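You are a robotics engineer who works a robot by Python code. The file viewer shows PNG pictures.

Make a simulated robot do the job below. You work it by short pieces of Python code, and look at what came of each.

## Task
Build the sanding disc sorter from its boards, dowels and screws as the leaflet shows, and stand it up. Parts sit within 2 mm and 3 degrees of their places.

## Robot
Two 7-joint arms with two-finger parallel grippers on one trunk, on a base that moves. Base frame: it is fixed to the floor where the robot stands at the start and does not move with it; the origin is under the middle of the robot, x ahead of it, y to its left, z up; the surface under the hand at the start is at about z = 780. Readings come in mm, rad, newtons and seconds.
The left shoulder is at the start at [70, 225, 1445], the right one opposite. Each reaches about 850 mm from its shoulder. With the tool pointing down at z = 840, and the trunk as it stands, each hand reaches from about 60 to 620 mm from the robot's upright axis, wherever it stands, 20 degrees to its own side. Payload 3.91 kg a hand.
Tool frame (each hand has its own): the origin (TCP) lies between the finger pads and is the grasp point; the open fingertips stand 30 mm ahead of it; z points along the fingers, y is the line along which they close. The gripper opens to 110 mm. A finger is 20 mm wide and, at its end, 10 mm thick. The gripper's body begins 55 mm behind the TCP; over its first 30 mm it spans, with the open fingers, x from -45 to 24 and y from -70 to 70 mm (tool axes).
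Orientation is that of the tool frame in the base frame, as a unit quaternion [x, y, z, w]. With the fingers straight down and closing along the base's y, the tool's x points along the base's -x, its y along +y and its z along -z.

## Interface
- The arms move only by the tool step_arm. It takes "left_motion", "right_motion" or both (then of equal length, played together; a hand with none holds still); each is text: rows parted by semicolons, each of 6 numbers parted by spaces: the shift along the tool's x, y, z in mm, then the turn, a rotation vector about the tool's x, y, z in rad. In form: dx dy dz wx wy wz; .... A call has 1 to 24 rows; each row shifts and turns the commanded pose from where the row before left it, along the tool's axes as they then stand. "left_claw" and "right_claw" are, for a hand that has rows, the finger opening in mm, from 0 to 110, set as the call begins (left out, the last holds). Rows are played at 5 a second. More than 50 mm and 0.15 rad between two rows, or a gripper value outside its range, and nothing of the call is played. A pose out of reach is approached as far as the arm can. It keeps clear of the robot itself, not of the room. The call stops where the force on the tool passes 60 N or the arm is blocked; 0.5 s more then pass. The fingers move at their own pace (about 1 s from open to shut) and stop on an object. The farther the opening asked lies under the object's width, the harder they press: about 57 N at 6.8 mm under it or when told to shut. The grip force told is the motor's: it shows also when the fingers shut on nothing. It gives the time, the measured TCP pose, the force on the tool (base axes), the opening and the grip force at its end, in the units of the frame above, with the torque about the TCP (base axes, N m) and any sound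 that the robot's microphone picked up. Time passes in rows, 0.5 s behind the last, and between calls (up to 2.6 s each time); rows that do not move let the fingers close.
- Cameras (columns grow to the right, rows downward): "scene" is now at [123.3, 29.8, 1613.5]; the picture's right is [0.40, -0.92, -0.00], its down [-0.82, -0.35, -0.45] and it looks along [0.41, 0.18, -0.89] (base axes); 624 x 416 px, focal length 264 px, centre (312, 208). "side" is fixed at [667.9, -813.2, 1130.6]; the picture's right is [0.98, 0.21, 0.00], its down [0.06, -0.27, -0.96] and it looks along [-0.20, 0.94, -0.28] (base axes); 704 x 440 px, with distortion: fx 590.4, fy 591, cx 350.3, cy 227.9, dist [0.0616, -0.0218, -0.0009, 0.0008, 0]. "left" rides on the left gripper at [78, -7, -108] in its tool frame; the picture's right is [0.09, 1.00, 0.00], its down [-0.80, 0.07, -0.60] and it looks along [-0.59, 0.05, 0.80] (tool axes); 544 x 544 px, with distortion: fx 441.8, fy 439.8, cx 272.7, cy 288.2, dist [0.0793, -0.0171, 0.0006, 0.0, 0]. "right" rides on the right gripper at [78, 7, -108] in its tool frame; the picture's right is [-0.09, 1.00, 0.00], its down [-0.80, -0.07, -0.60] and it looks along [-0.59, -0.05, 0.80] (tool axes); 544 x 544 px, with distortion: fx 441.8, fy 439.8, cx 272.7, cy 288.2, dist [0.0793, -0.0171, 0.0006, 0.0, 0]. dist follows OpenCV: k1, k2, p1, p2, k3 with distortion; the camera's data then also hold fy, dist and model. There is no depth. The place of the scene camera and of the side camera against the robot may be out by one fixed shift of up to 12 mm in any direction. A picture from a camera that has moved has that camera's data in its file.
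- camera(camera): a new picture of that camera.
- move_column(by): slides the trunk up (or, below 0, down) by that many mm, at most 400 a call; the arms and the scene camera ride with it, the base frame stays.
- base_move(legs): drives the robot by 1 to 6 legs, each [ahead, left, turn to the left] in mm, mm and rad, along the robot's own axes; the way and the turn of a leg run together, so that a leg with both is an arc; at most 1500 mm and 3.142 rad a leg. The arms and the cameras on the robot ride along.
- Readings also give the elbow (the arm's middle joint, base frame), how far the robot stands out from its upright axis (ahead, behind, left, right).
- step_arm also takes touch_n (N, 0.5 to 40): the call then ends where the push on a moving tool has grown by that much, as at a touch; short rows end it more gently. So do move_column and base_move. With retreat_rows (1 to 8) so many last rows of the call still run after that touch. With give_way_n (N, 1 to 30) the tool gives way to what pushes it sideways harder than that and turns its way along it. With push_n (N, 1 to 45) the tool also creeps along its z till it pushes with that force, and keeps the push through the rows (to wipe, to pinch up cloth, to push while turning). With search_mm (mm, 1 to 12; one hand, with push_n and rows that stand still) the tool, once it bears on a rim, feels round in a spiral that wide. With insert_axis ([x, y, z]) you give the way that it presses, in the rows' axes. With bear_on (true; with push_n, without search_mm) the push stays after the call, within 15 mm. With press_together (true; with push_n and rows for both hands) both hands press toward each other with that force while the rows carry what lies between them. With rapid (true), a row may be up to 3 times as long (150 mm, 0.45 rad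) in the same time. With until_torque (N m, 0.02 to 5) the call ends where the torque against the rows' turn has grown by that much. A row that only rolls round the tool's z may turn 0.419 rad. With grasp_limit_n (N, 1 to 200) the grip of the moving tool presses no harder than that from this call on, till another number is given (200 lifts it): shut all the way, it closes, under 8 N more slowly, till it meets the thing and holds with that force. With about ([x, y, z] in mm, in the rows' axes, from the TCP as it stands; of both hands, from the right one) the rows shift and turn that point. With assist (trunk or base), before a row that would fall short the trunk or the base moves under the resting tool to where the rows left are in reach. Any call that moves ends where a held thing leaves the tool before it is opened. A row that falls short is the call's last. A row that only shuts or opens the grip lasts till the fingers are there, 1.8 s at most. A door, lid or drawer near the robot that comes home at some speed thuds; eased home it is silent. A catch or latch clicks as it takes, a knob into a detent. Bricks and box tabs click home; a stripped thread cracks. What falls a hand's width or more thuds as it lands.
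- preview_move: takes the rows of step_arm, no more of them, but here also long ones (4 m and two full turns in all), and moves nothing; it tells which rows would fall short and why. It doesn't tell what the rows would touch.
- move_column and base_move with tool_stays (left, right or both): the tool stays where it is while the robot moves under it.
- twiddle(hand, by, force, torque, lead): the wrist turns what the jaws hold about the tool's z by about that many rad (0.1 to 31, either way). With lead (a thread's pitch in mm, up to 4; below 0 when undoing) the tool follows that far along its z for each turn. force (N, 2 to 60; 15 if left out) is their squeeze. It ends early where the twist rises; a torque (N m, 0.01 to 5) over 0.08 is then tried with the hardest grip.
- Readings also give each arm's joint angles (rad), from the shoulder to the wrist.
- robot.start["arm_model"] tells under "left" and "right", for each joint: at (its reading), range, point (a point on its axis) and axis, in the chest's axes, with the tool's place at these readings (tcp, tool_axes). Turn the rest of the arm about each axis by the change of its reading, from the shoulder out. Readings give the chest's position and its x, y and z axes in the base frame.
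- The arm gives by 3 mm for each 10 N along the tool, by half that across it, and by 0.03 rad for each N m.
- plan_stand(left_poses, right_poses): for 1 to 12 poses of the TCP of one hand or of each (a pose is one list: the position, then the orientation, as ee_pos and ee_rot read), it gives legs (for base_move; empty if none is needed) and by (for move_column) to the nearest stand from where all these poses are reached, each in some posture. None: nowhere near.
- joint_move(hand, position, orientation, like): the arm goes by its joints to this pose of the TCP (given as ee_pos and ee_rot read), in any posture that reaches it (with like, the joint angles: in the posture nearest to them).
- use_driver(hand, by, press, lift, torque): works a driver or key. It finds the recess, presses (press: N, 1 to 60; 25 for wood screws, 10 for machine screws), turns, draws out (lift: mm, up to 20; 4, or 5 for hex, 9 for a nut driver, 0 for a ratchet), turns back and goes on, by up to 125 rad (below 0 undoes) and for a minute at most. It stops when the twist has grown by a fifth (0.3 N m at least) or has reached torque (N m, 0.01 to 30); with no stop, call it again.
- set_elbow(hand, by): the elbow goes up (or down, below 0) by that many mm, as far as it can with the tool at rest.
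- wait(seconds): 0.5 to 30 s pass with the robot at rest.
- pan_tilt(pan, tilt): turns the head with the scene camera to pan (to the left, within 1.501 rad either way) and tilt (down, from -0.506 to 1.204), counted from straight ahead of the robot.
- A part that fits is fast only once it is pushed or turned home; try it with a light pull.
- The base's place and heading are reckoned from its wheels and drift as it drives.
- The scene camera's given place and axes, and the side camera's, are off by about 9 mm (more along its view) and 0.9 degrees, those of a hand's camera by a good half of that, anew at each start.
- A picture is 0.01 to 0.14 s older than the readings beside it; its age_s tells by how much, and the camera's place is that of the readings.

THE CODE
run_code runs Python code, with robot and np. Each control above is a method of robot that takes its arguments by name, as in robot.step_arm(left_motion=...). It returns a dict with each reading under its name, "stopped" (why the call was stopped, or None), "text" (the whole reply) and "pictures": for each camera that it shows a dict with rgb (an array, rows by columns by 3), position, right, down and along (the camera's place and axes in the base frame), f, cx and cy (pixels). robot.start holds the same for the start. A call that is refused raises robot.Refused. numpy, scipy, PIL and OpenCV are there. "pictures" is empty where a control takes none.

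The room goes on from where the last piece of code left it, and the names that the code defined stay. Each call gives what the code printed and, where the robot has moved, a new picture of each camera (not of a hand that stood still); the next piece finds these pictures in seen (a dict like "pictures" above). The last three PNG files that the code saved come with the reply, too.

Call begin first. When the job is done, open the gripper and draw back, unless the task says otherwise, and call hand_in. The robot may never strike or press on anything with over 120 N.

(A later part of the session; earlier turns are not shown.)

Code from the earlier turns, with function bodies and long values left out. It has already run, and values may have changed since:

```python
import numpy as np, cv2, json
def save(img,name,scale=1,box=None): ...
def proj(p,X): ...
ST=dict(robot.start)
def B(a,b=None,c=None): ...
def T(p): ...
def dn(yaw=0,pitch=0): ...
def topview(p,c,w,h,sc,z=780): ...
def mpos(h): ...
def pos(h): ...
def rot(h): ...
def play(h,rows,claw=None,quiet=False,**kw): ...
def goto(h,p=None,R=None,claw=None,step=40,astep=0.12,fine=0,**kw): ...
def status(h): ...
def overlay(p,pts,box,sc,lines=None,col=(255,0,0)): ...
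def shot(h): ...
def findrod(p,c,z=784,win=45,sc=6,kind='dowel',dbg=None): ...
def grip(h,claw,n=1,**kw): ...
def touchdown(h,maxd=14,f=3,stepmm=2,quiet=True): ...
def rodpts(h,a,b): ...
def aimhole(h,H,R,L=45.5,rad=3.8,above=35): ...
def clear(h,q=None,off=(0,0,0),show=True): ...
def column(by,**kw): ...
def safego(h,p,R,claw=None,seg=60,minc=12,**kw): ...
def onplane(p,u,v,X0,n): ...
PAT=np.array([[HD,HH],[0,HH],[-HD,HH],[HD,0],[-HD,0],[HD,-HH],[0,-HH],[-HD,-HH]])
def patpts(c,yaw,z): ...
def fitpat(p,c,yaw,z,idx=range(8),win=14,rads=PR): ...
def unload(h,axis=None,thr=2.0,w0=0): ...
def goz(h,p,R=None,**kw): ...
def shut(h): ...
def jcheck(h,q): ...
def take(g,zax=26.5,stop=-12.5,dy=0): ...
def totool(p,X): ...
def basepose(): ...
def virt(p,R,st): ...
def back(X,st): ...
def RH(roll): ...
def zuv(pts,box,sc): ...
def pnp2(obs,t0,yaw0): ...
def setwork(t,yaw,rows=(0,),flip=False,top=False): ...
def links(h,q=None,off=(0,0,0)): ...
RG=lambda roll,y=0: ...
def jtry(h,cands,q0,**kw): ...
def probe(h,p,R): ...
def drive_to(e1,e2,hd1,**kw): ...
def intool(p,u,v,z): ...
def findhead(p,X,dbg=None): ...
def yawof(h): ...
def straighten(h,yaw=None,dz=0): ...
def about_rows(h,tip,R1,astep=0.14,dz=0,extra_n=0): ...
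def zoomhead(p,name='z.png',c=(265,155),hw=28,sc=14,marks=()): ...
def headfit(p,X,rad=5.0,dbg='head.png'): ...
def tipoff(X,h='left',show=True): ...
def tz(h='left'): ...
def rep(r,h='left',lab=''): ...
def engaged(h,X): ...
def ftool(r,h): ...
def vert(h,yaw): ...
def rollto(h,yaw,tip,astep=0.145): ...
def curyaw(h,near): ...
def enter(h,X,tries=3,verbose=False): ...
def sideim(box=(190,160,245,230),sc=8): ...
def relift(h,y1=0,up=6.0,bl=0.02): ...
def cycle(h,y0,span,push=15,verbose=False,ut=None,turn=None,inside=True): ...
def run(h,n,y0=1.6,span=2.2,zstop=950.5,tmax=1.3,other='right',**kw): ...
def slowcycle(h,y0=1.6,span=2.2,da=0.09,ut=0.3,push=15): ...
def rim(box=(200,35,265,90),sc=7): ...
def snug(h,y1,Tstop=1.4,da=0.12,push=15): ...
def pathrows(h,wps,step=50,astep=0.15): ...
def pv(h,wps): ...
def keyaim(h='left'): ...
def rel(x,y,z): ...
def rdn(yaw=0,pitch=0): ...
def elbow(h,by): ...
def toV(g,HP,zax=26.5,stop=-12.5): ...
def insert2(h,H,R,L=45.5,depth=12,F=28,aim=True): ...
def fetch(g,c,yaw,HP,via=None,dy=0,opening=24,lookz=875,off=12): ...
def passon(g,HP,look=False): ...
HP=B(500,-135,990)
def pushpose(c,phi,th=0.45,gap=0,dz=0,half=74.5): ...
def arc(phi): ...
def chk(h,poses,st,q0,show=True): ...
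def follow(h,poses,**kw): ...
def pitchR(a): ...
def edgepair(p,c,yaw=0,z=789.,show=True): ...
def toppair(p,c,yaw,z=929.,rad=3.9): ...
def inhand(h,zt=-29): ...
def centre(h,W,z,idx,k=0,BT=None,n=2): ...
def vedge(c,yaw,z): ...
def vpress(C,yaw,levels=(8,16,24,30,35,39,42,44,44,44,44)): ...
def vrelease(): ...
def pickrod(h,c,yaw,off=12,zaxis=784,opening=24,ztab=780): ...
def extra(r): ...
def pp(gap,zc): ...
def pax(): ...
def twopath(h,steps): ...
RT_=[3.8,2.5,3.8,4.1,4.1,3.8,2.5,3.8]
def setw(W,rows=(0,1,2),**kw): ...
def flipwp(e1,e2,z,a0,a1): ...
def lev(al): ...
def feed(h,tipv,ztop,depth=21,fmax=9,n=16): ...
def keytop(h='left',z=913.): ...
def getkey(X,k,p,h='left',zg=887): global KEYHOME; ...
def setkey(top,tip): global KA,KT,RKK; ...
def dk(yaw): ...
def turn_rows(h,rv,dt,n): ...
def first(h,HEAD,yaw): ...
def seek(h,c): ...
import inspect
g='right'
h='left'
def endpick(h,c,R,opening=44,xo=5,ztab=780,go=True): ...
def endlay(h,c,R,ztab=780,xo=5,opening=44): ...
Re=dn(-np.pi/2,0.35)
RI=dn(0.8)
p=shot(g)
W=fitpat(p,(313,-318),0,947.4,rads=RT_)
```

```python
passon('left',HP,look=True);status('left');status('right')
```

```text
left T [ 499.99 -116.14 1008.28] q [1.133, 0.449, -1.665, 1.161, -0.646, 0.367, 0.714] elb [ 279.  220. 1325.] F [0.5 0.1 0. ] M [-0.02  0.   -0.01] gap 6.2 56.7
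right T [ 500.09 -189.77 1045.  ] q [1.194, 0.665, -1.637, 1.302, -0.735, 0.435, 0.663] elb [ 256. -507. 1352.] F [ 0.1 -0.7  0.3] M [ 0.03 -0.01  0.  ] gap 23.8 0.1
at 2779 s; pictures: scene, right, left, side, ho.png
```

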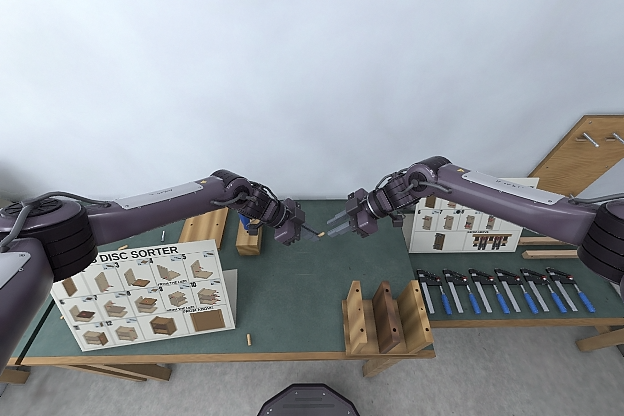

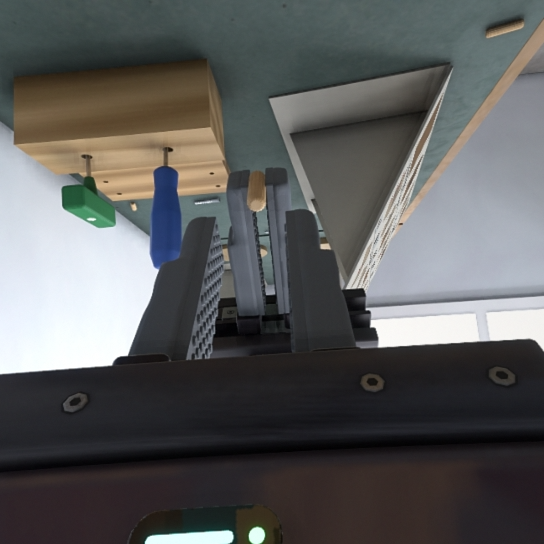

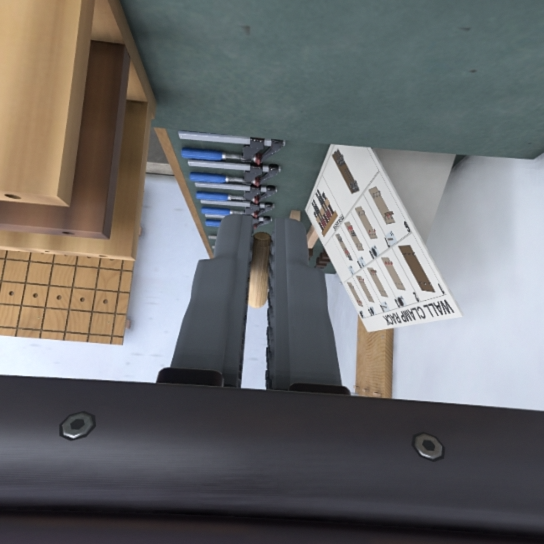

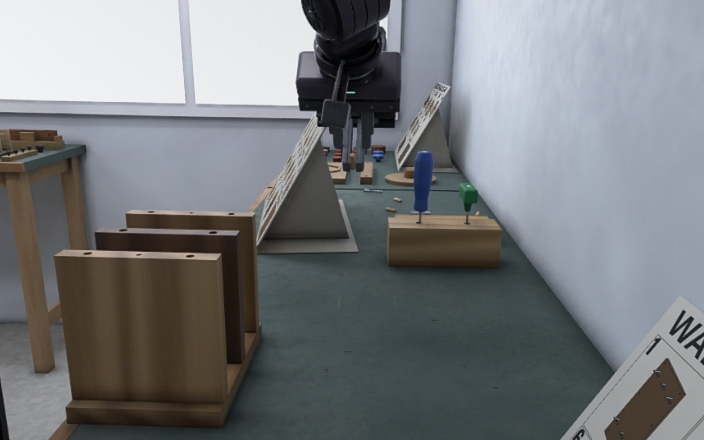

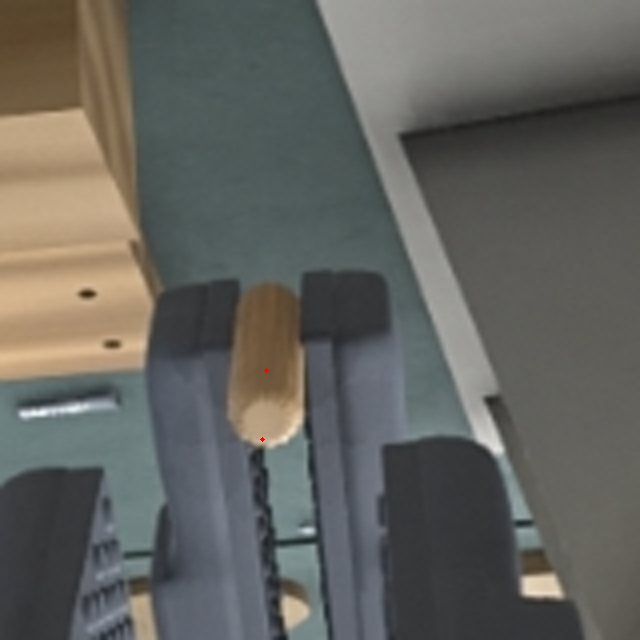

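```python
pl=shot('left');pr=shot('right')
save(overlay(pl,rodpts('left',[-27,0,26.5],[3,0,26.5]),(200,190,330,330),5),'z.png')
# triangulate the tip from both cameras
def rayof(p,u,v):
    a=onplane(p,u,v,p['tp']+p['tR']@[0,0,30],p['tR'][:,2]);o=np.array(p['position']);d=a-o;return o,d/np.linalg.norm(d)
def tri(rs):
    A=sum(np.eye(3)-np.outer(d,d) for o,d in rs);b=sum((np.eye(3)-np.outer(d,d))@o for o,d in rs);X=np.linalg.solve(A,b)
    return X,[np.linalg.norm((np.eye(3)-np.outer(d,d))@(X-o)) for o,d in rs]
X,e=tri([rayof(pr,190+265/4-.5,100+420/4-.5),rayof(pl,258,303)]);print(totool(pl,X),e)
```

```text
(p, u, v, z)
[-24.8    0.14  27.18] [np.float64(0.5758757117143813), np.float64(0.5758757117143832)]
at 2779 s; pictures: z.png
```

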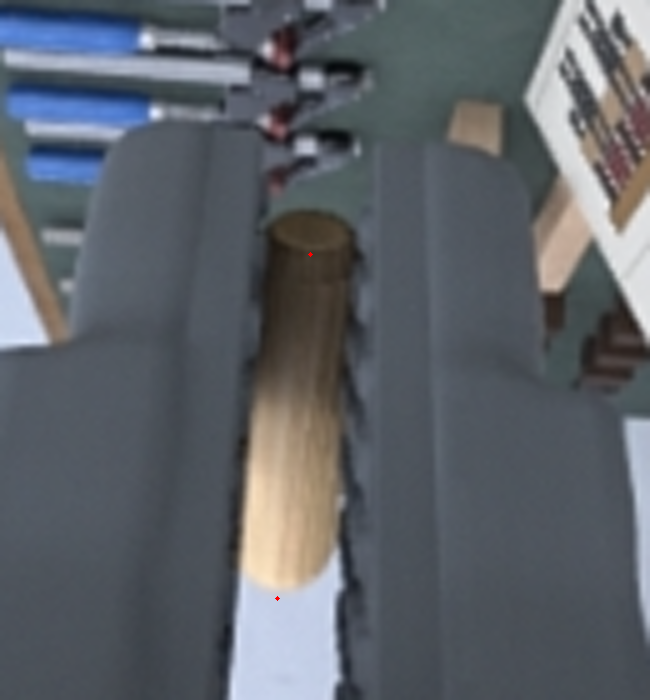

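```python
def insert3(h,H,R,L=47,depth=18,F1=20,F2=42,rad=3.8):
    H=np.array(H,float)
    t=aimhole(h,H,R,L,rad=rad)
    if t is None: return False
    z0=H[2]+L
    r=goto(h,t,None,step=12)
    r=touchdown(h,9,3,1.0);print('touch depth %.1f'%(z0-mpos(h)[2]))
    r=play(h,[[0]*6]*6,push_n=12);dep=z0-mpos(h)[2];print('12 N depth %.1f'%dep,T(r[h+'_contact_force']))
    if dep<3.5:
        r=play(h,[[0]*6]*5,push_n=14,search_mm=3);dep=z0-mpos(h)[2];print('search depth %.1f'%dep)
        if dep<3.5: unload(h);return False
    if dep<11: r=play(h,[[0]*6]*6,push_n=F1);dep=z0-mpos(h)[2];print('%d N depth %.1f'%(F1,dep),T(r[h+'_contact_force']))
    unload(h);xy=mpos(h)[:2]
    r=grip(h,18,3)
    r=goz(h,np.r_[xy,H[2]+30+34],R,step=20)
    shut(h)
    return tamp(h,xy,H[2],R,30-min(dep,depth)+4,F2)
def tamp(h,xy,zs,R,above,F2=42):
    r=goto(h,np.r_[xy,zs+30+above],R,step=12)
    r=touchdown(h,12,3,1.0);z0=mpos(h)[2]-30
    r=play(h,[[0]*6]*8,push_n=F2);z1=mpos(h)[2]-30;F=T(r[h+'_contact_force'])
    r=play(h,[[0]*6]*4,push_n=F2);z2=mpos(h)[2]-30
    unload(h);print('proud: at touch %.1f, under load %.1f, %.1f, unloaded %.1f'%(z0-zs,z1-zs,z2-zs,mpos(h)[2]-30-zs),F)
    r=goz(h,pos(h)+[0,0,35],R)
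    return True
assert take('left',zax=27.0)
assert safego(g,B(430,-300,1075),RI)
HS=patpts(W[0],W[1],947.4)
assert safego(g,HS[5]+[0,0,90],RI)
ok=insert3(g,HS[5],RI,L=47.5);print(ok)
```

```text
recv gap 6.2 57.4 [-0.77 -0.38  0.5 ] [-0.44 -0.23 -0.7 ]
recv gap 6.2
hole [ 361.82 -395.52  947.4 ] r 3.78 shift [ 0.76 -0.87]
touch depth 3.4
12 N depth 7.6 [-0.81  0.03 10.9 ]
20 N depth 10.8 [-2.32 -1.13 17.5 ]
proud: at touch 21.8, under load 10.8, 11.0, unloaded 11.4 [-6.18 -5.46 39.3 ]
True
at 2815 s; pictures: scene, right, left, side
```

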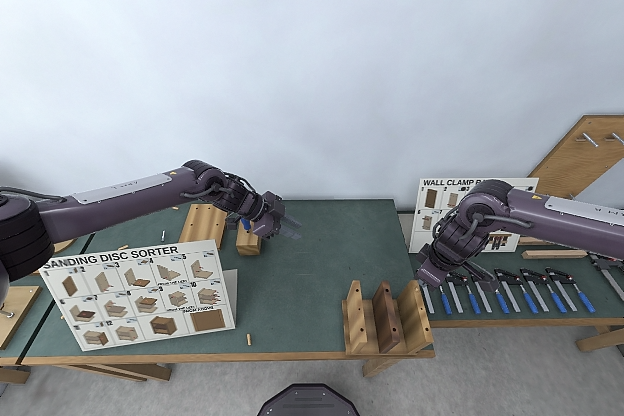

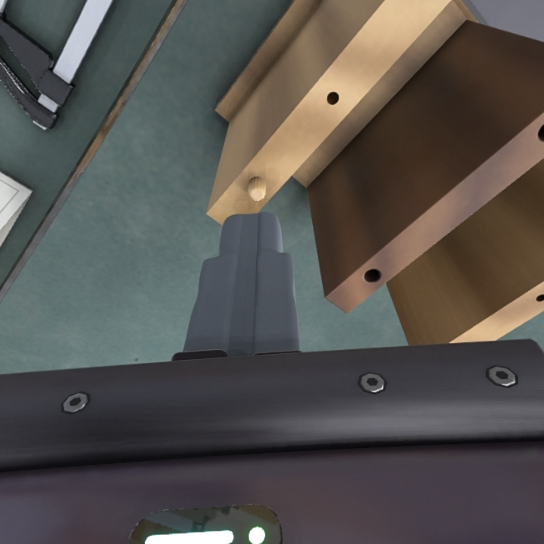

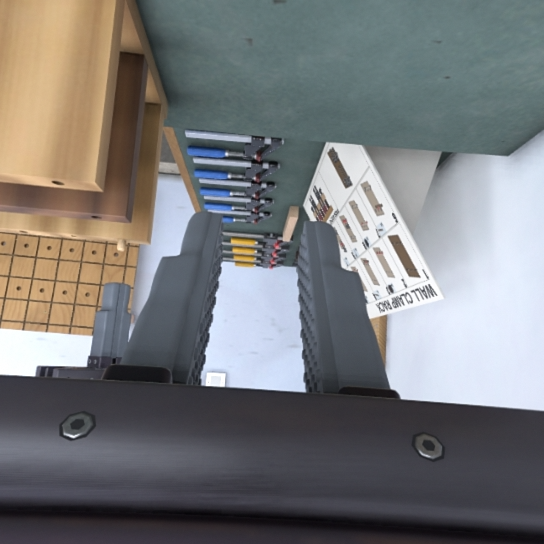

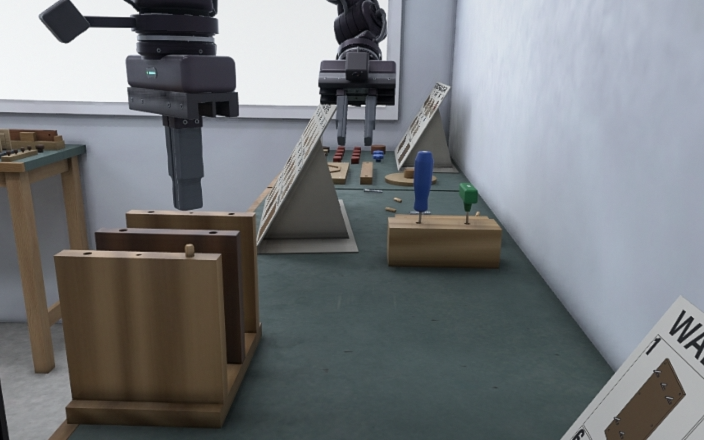

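```python
assert safego(g,B(420,-300,1080),dn(1.2,0.5),claw=24)
assert safego('left',B(360,-40,1000),dn(-0.4))
fetch('left',(280,55),0.2,HP,via=B(280,30,960))
assert safego('left',B(300,0,990),dn(0.0))
passon('left',HP,look=True)
def dowelx(h='left',show=True):
    """rear end of the dowel between the fingers, along tool x"""
    p=shot(h);xs=np.arange(-34,12,0.25)
    from scipy.ndimage import map_coordinates
    uv=proj(p,[p['tp']+p['tR']@[x,0,27] for x in xs]);im=p['rgb'].astype(float)
    v=map_coordinates(im[...,0]-im[...,2],[uv[:,1],uv[:,0]],order=1);m=v>12
    if show: save(overlay(p,rodpts(h,[-27,0,26.5],[3,0,26.5]),(200,190,330,330),5),'z.png')
    return xs[m].min(),xs[m].max()
print(dowelx())
```

```text
{'c': array([278.76,  58.68]), 'ang': np.float64(0.2780819188094221), 'L': np.float64(31.592894065540392), 'W': np.float64(8.311774473953149)}
left clear [(59, 'finger', 'leaf'), (62, 'finger', 'table'), (62, 'finger', 'table')]
touch True [267.95  53.62 812.3 ] [ 0.1  -0.62  0.3 ]
again True [267.44  54.82 811.9 ]
gap 6.0 57.1 [-0.54  1.    0.3 ]
gap 6.0
(np.float64(-26.75), np.float64(5.5))
at 2852 s; pictures: scene, right, left, side, rod.png, ho.png, z.png
```

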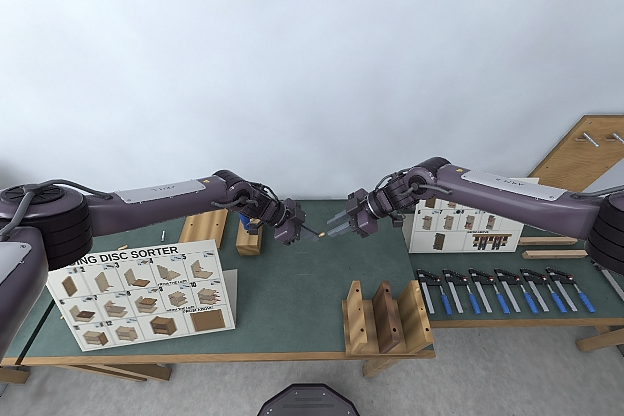

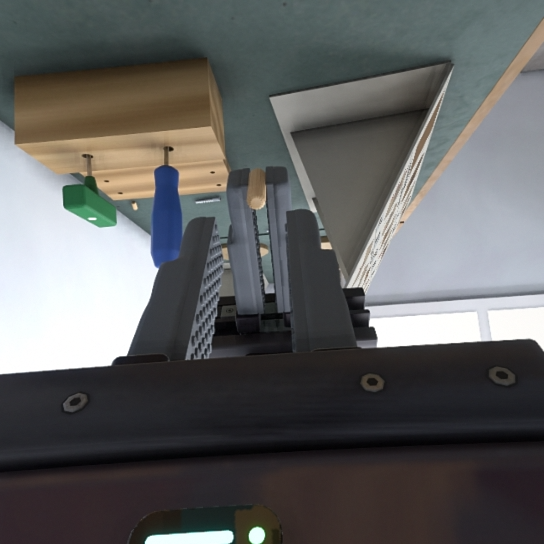

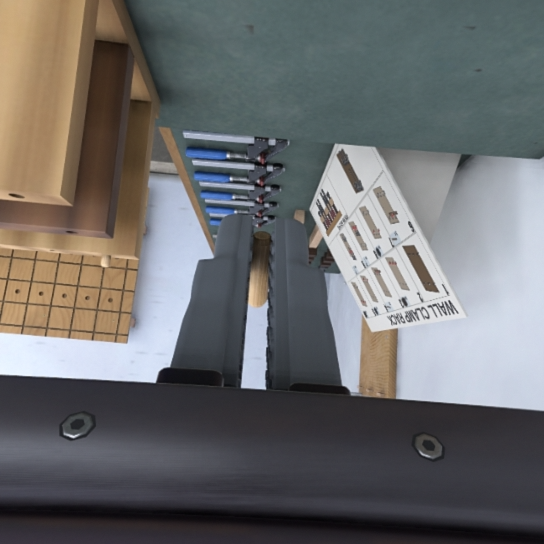

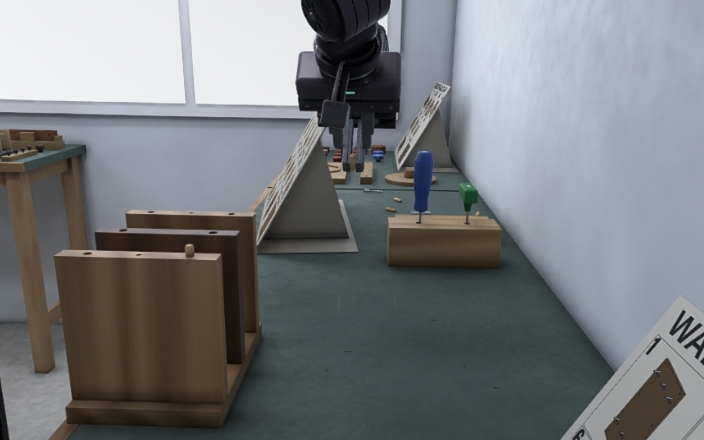

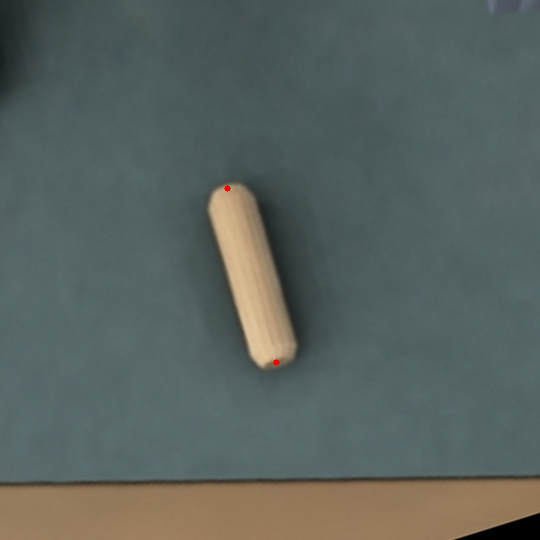

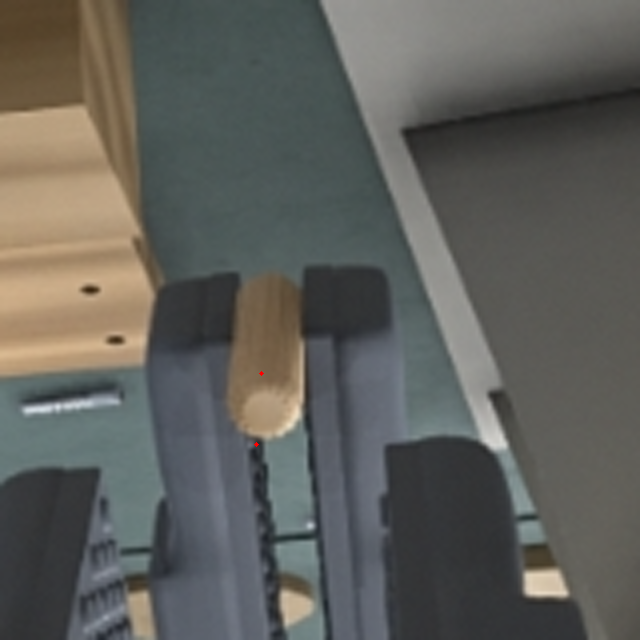

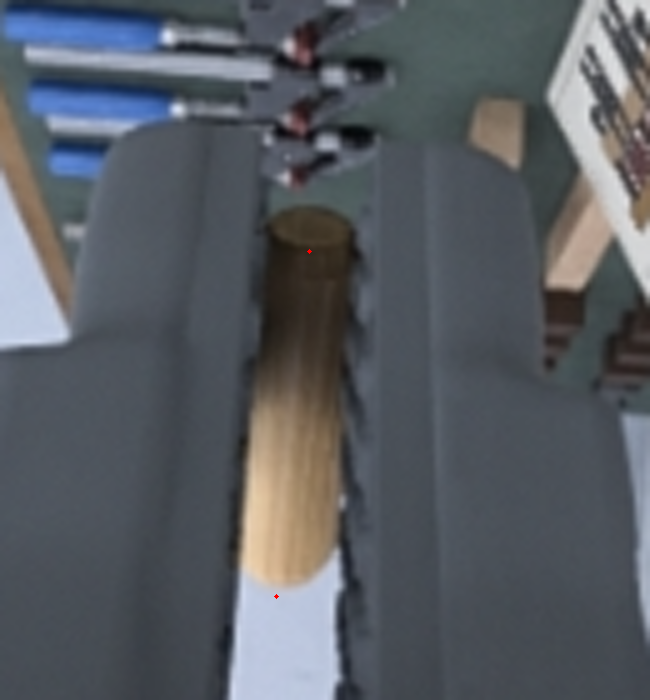

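```python
assert take('left',zax=27.6)
assert safego(g,B(430,-300,1075),RI)
assert safego(g,HS[7]+[0,0,90],RI)
ok=insert3(g,HS[7],RI,L=47.5);print(ok)
```

```text
recv gap 6.2 57.0 [-1.02 -0.03  1.6 ] [ 2.2   1.05 -0.9 ]
recv gap 6.2
hole [ 265.76 -395.46  947.4 ] r 3.80 shift [-0.7  -0.83]
touch depth 2.9
12 N depth 7.4 [-1.5  -2.89 10.8 ]
20 N depth 11.4 [-0.72 -3.12 16.5 ]
proud: at touch 20.8, under load 12.0, 10.5, unloaded 11.1 [-1.71 -2.96 38.  ]
True
at 2888 s; pictures: scene, right, left, side
```

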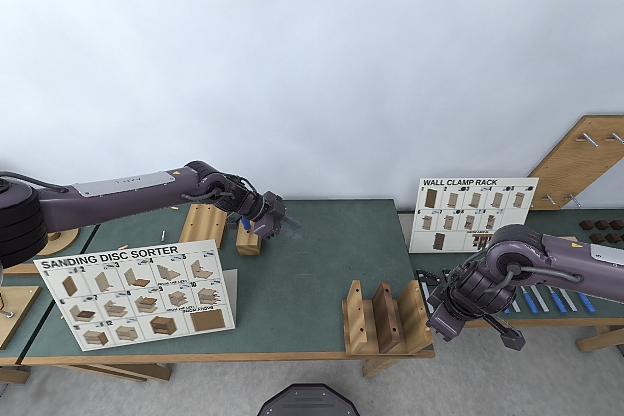

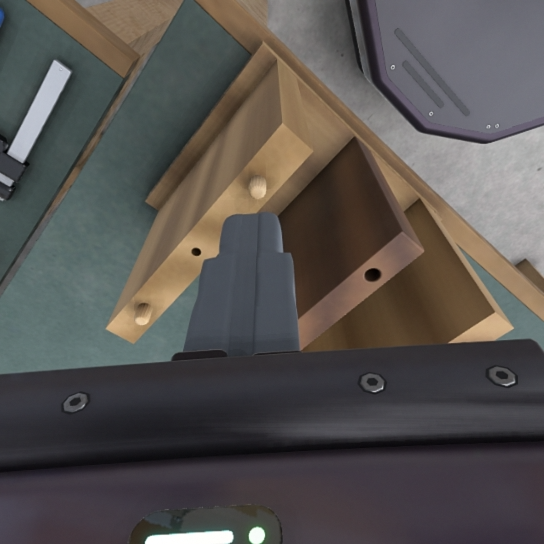

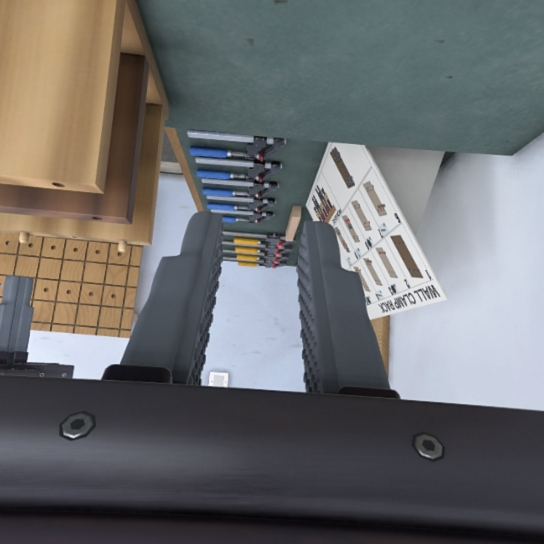

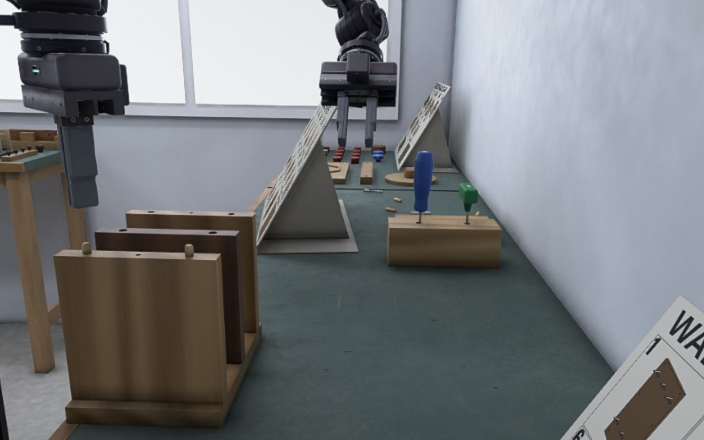

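```python
PARKR=lambda: (rel(330,-380,1170),rdn(1.2,0.6))
PARKL=lambda: (rel(500,150,1190),rdn(-0.8,0.3))
assert safego(g,*PARKR(),claw=24)
assert safego('left',B(500,-60,1120),dn(-1.2,0.5))
assert safego('left',*PARKL(),claw=80)
status('left');status(g)
print(ST['stands out'])
r=drive_to(-45,290,0);r=drive_to(105,290,0);clear('left');clear(g)
```

```text
left T [ 456.89   38.22 1190.47] q [1.686, 0.874, -1.702, 1.902, -1.21, -0.014, 1.806] elb [ 234.  331. 1463.] F [-0.7  0.6  0. ] M [ 0.01 -0.   -0.02] gap 79.9 0.1
right T [ 286.93 -492.3  1169.95] q [1.464, 1.932, -1.653, 2.093, -1.07, 0.459, 0.59] elb [ -60. -627. 1449.] F [ 0.4  0.6 -0.5] M [-0.   -0.03  0.01] gap 24.1 0.1
[548.0, 265.0, 511.0, 570.0]
base [-44.77 282.09] hd 0.002 []
base [107.16 285.58] hd -0.006 []
left clear [(149, 'body', 'wall'), (159, 'finger', 'wall'), (180, 'finger', 'leaf')]
right clear [(222, 'finger', 'leaf'), (230, 'finger', 'leaf'), (246, 'finger', 'work')]
at 2903 s; pictures: scene, right, left, side
```

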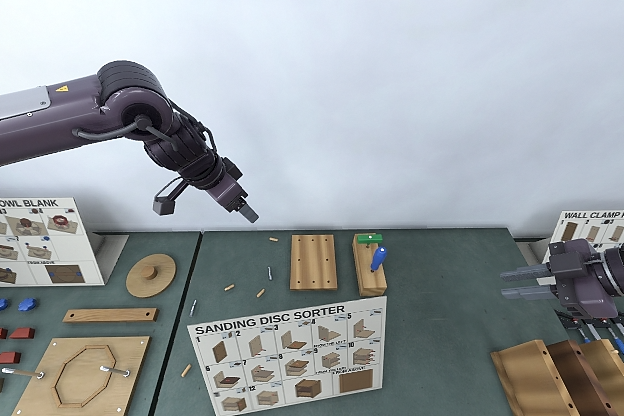

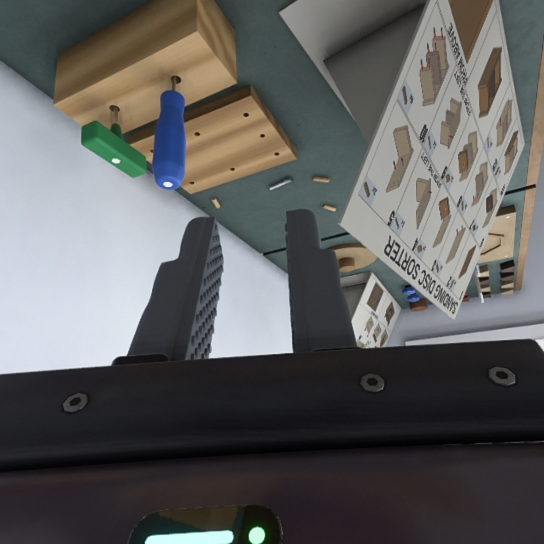

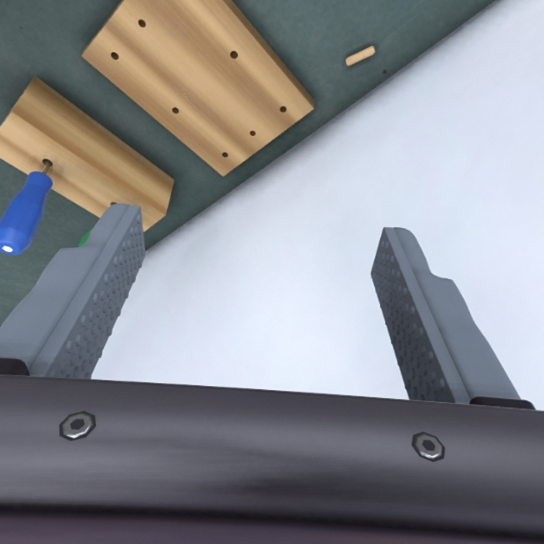

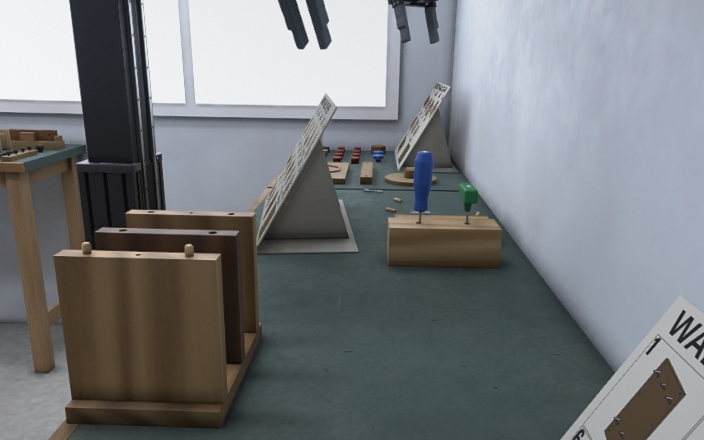

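```python
h='left'
assert safego(h,B(630,470,1120),dn(-np.pi/2,0),claw=100);status(h)
p=shot(h);save(topview(p,(620,480),440,400,2.2,784),'tv.png')
for c in [(575,447),(596,551),(775,430)]:
    print(findrod(p,c))
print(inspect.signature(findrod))
```

```text
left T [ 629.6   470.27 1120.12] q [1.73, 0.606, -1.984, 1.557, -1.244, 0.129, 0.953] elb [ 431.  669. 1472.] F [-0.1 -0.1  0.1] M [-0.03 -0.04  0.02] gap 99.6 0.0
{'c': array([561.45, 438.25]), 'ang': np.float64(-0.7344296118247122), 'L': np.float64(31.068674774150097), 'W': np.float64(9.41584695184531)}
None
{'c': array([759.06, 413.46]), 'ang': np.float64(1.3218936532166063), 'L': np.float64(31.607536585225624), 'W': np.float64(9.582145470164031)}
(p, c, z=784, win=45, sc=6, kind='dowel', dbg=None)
at 2907 s; pictures: scene, left, side, tv.png
```

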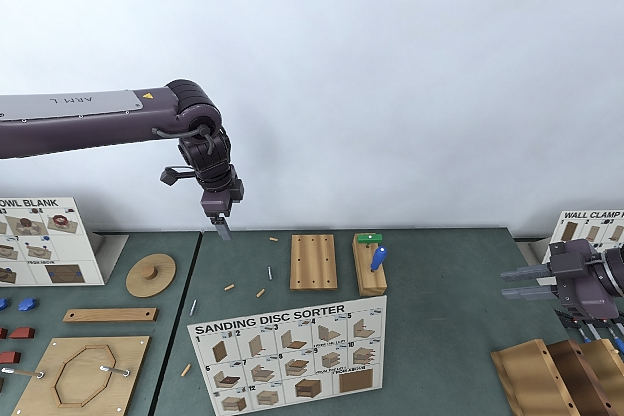

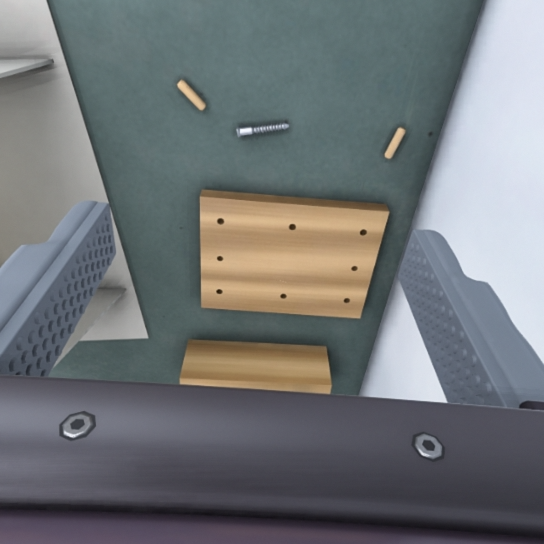

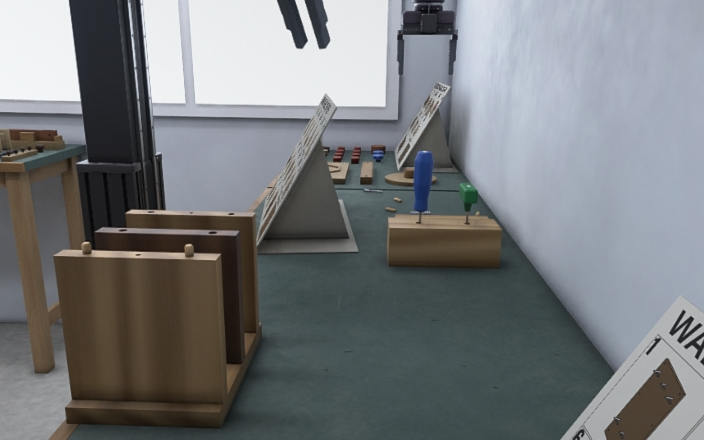

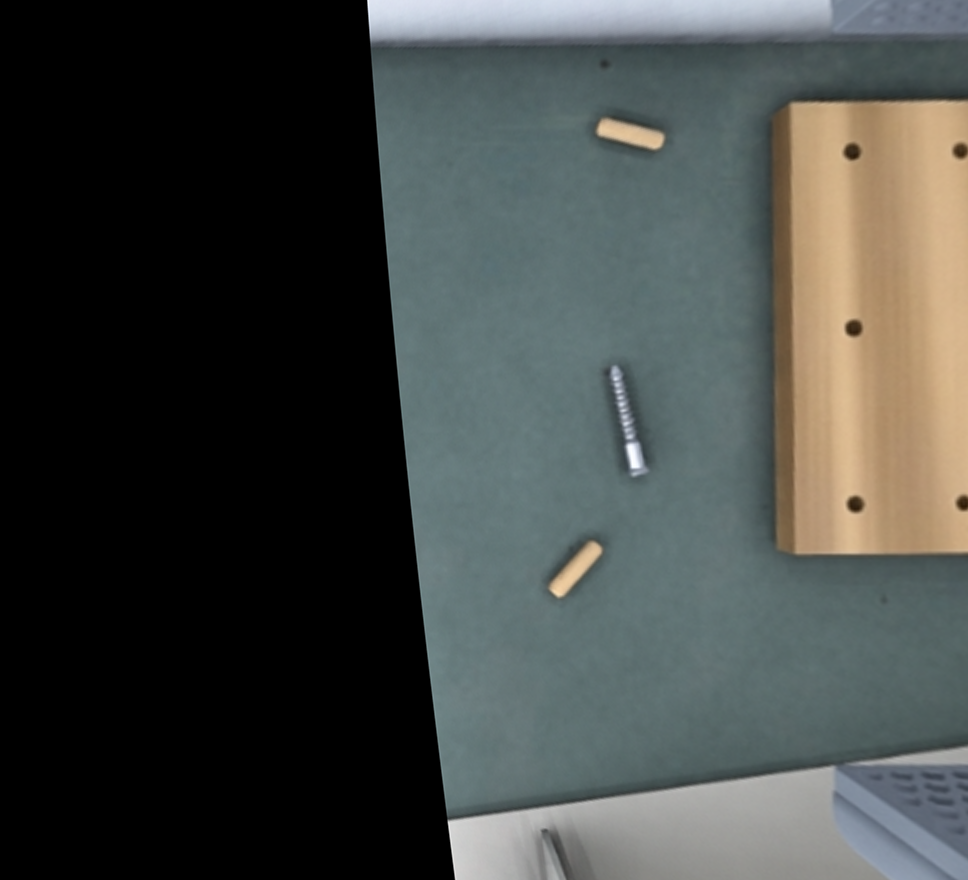

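```python
c_,hd_=basepose()
for dz in (-60,-120):
    print(dz);o=chk(h,[(B(561,438,1000),dn(-0.734)),(B(570,430,875),dn(-0.734)),(B(552,446,810),dn(-0.734))],(c_[0],c_[1],hd_,dz),ST['left_joint angles'])
Rw=dn(1.322-np.pi/2,0.45)
for dz in (-180,-240):
    print(dz);o=chk(h,[(B(680,430,950),Rw),(B(735,420,855),Rw),(B(753,415,812),Rw)],(c_[0],c_[1],hd_,dz),ST['left_joint angles'])
```

```text
-60
   [ 561.  438. 1000.] [ 1.53  0.63 -1.9   1.72 -1.22 -0.08  1.92] 0 0.0 (78, 'body', 'leaf')
   [570. 430. 875.] [ 1.31  0.46 -2.01  1.39 -0.98 -0.14  1.78] 0 0.0 (81, 'cam', 'leaf')
   [552. 446. 810.] [ 1.18  0.43 -2.07  1.27 -0.84 -0.16  1.71] 0 0.0 (79, 'wrist', 'leaf')
-120
   [ 561.  438. 1000.] [ 1.66  0.66 -1.87  1.8  -1.31  0.01  1.98] 0 0.0 (78, 'body', 'leaf')
   [570. 430. 875.] [ 1.43  0.53 -1.99  1.55 -1.08 -0.11  1.86] 0 0.0 (81, 'cam', 'leaf')
   [552. 446. 810.] [ 1.31  0.52 -2.05  1.47 -0.94 -0.16  1.79] 0 0.0 (80, 'wrist', 'leaf')
-180
   [680. 430. 950.] [ 1.53  0.72 -1.74  1.68 -1.02 -0.34  2.22] 0 0.0 (98, 'finger', 'wall')
   [735. 420. 855.] [ 1.38  0.51 -1.83  1.29 -0.79 -0.28  2.04] 0 0.0 (43, 'finger', 'wall')
   [753. 415. 812.] [ 1.3   0.4  -1.86  1.08 -0.7  -0.23  1.98] 0 0.0 (25, 'finger', 'wall')
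-240
   [680. 430. 950.] [ 1.66  0.73 -1.72  1.73 -1.14 -0.25  2.29] 0 0.0 (98, 'finger', 'wall')
   [735. 420. 855.] [ 1.5   0.55 -1.82  1.39 -0.9  -0.25  2.12] 0 0.0 (43, 'finger', 'wall')
   [753. 415. 812.] [ 1.43  0.47 -1.85  1.22 -0.81 -0.23  2.05] 0 0.0 (25, 'finger', 'wall')
at 2907 s; pictures: none, as the robot has not moved
```

```python
assert safego(h,B(650,440,1140),Rw,claw=44)
r=column(-160);clear(h);clear(g)
assert safego(h,B(700,425,900),Rw)
t=endpick(h,(759,413.5),Rw,go=False);status(h);clear(h)
p=shot(h);dbg=[];d2=findrod(p,(759,413.5),win=30,dbg=dbg);print(d2,T(pos(h)-p['tp']));save(dbg[0],'rod.png')
```

```text
left clear [(83, 'cam', 'leaf'), (127, 'wrist', 'leaf'), (130, 'neck', 'leaf')]
right clear [(89, 'cam', 'work'), (122, 'neck', 'work'), (135, 'body', 'work')]
left T [733.52 420.02 851.99] q [1.33, 0.501, -1.845, 1.257, -0.728, -0.293, 2.012] elb [ 443.  639. 1214.] F [-1.1  0.4 -0.3] M [ 0.04  0.01 -0.02] gap 43.5 0.0
left clear [(42, 'finger', 'table'), (42, 'finger', 'table'), (54, 'finger', 'wall')]
{'c': array([761.11, 412.77]), 'ang': np.float64(1.3193034965407442), 'L': np.float64(30.68721518895757), 'W': np.float64(11.948640455740282)} [-0.54  0.24 -0.12]
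at 2917 s; pictures: scene, right, left, side, rod.png
```

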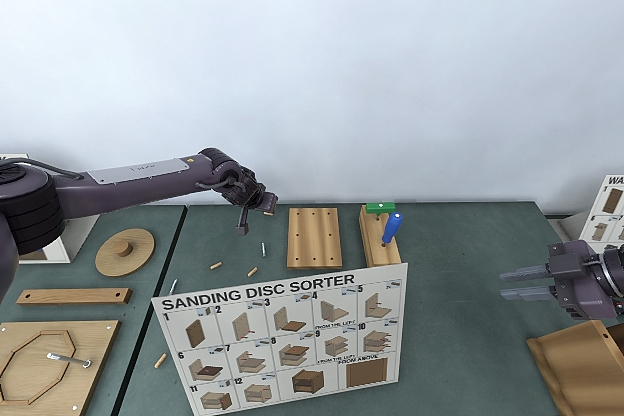

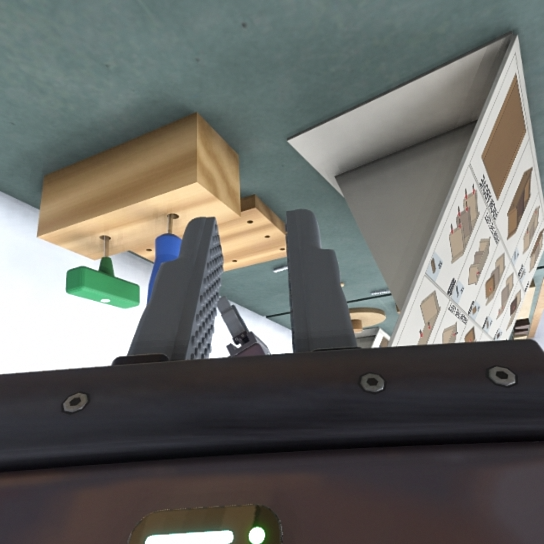

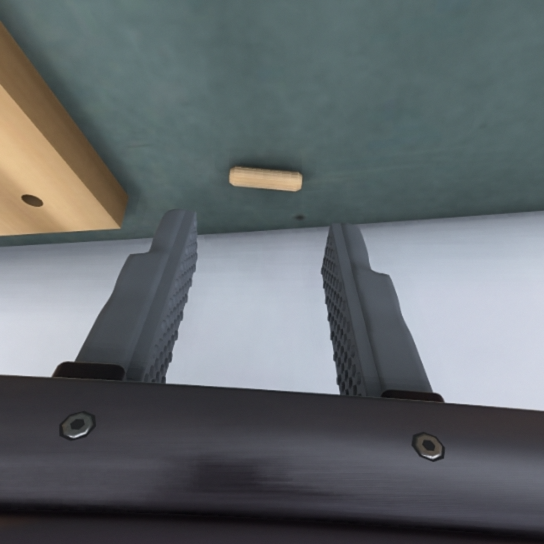

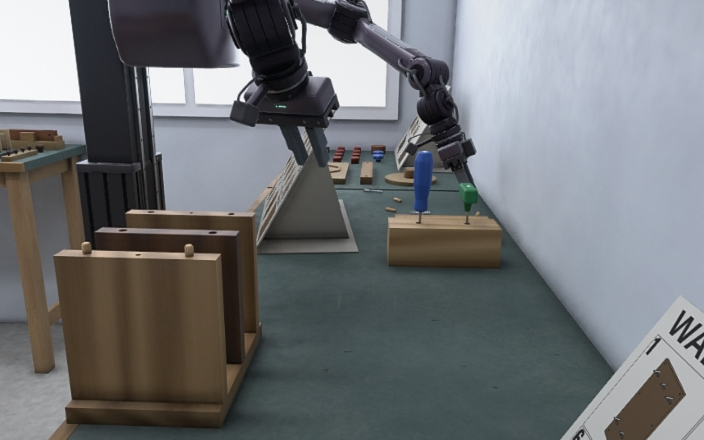

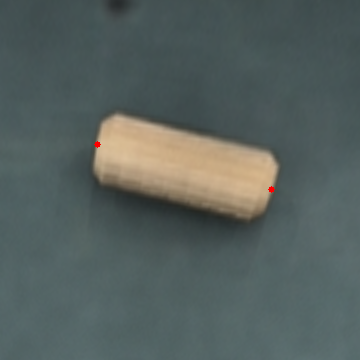

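```python
ok=endpick(h,(760.3,413.1),Rw);assert ok
Re=dn(-0.2,0.35)
assert safego(h,B(675,480,885),Re)
endlay(h,(680,490),Re)
fetch(h,(680,490),-0.2-np.pi/2,HP,via=B(680,490,900),off=13.5)
print(dowelx());status(h)
```

```text
touch True [754.97 414.73 811.1 ] [753.7  414.78 811.36] [-0.15  0.33 -0.3 ]
gap 29.1 34.2 [-0.33  0.46 -0.1 ]
gap 29.1
touch True [675.92 492.16 811.6 ] [675.87 490.84 811.61]
{'c': array([678.49, 489.71]), 'ang': np.float64(-1.7732214735128229), 'L': np.float64(31.707342376912667), 'W': np.float64(8.41055851770636)}
left clear [(60, 'body', 'wall'), (64, 'finger', 'table'), (64, 'finger', 'table')]
touch True [682.56 504.03 810.4 ] [ 0.21  0.07 -0.8 ]
gap 6.1 57.0 [-0.39  0.07  0.  ]
gap 6.1
(np.float64(-31.25), np.float64(1.5))
left T [681.45 502.67 875.85] q [1.56, 0.463, -2.105, 1.161, -1.065, 0.199, 0.559] elb [ 454.  634. 1271.] F [-0.2  1.2 -0.4] M [-0.01 -0.04  0.  ] gap 6.1 56.9
at 2949 s; pictures: scene, left, side, rod.png, z.png
```

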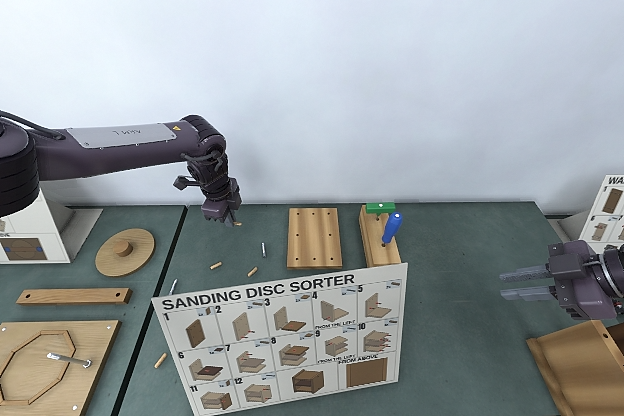

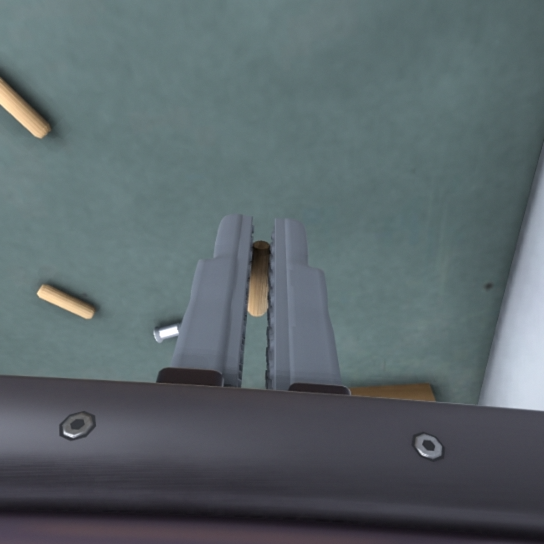

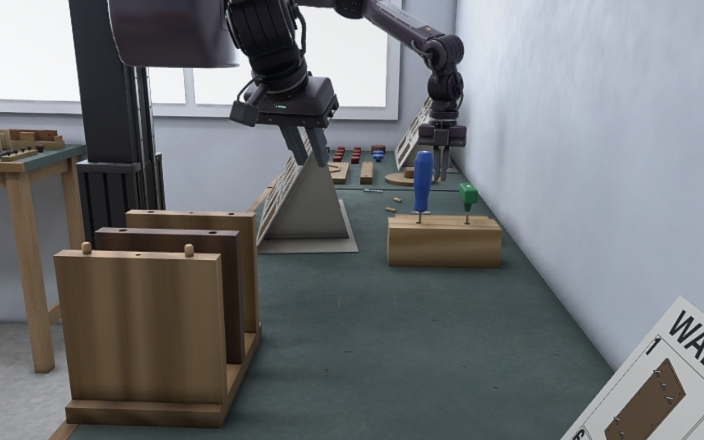

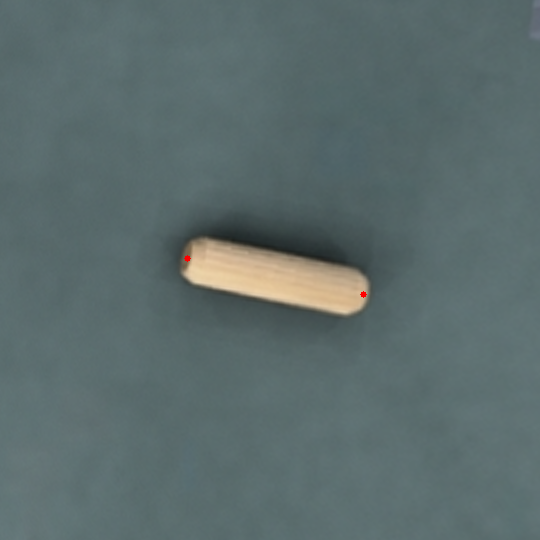

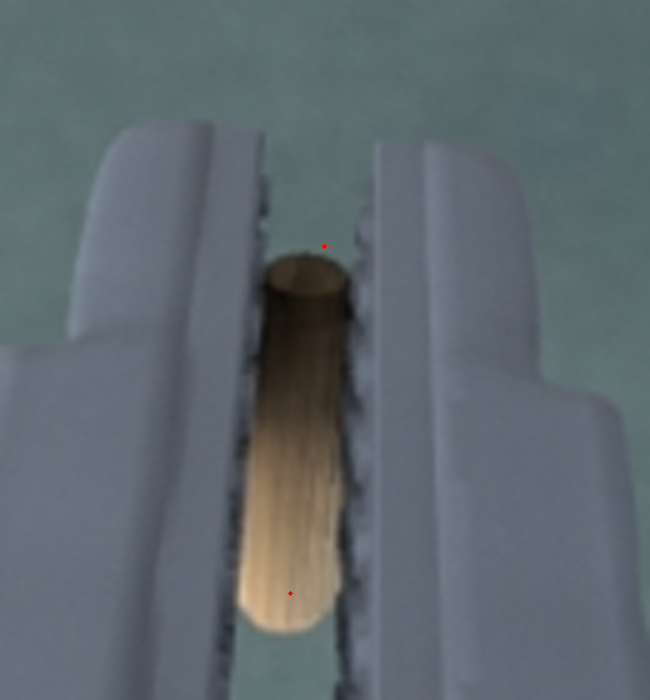

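```python
r=column(160);print(ST['trunk travel left (down, up)'])
HP2=B(640,265,1080)
tg,Rg,tr,Rr=toV('left',HP2);c_,hd_=basepose()
o=chk('right',[(B(560,20,1170),dn(1.4,0.7)),(tr+B(0,-40,0),Rr),(tr,Rr)],(c_[0],c_[1],hd_,0),ST['right_joint angles'])
o=chk('left',[(tg,Rg)],(c_[0],c_[1],hd_,0),ST['left_joint angles'])
assert safego(g,B(560,20,1170),dn(1.4,0.7))
passon('left',HP2,look=True)
```

```text
[-940.0, 0.0]
   [ 560.   20. 1170.] [ 1.48  1.37 -1.67  1.84 -0.95  0.49  0.72] 0 0.0 (152, 'finger', 'leaf')
   [ 640.  170. 1135.] [ 1.39  0.84 -1.67  1.5  -0.82  0.51  0.76] 0 0.0 (91, 'body', 'wall')
   [ 640.  210. 1135.] [ 1.38  0.77 -1.65  1.5  -0.8   0.45  0.82] 0 0.0 (91, 'body', 'wall')
   [ 640.  284. 1099.] [ 1.33  0.57 -1.7   1.42 -0.68  0.36  0.91] 0 0.0 (91, 'body', 'wall')
at 2965 s; pictures: scene, right, left, side, ho.png
```

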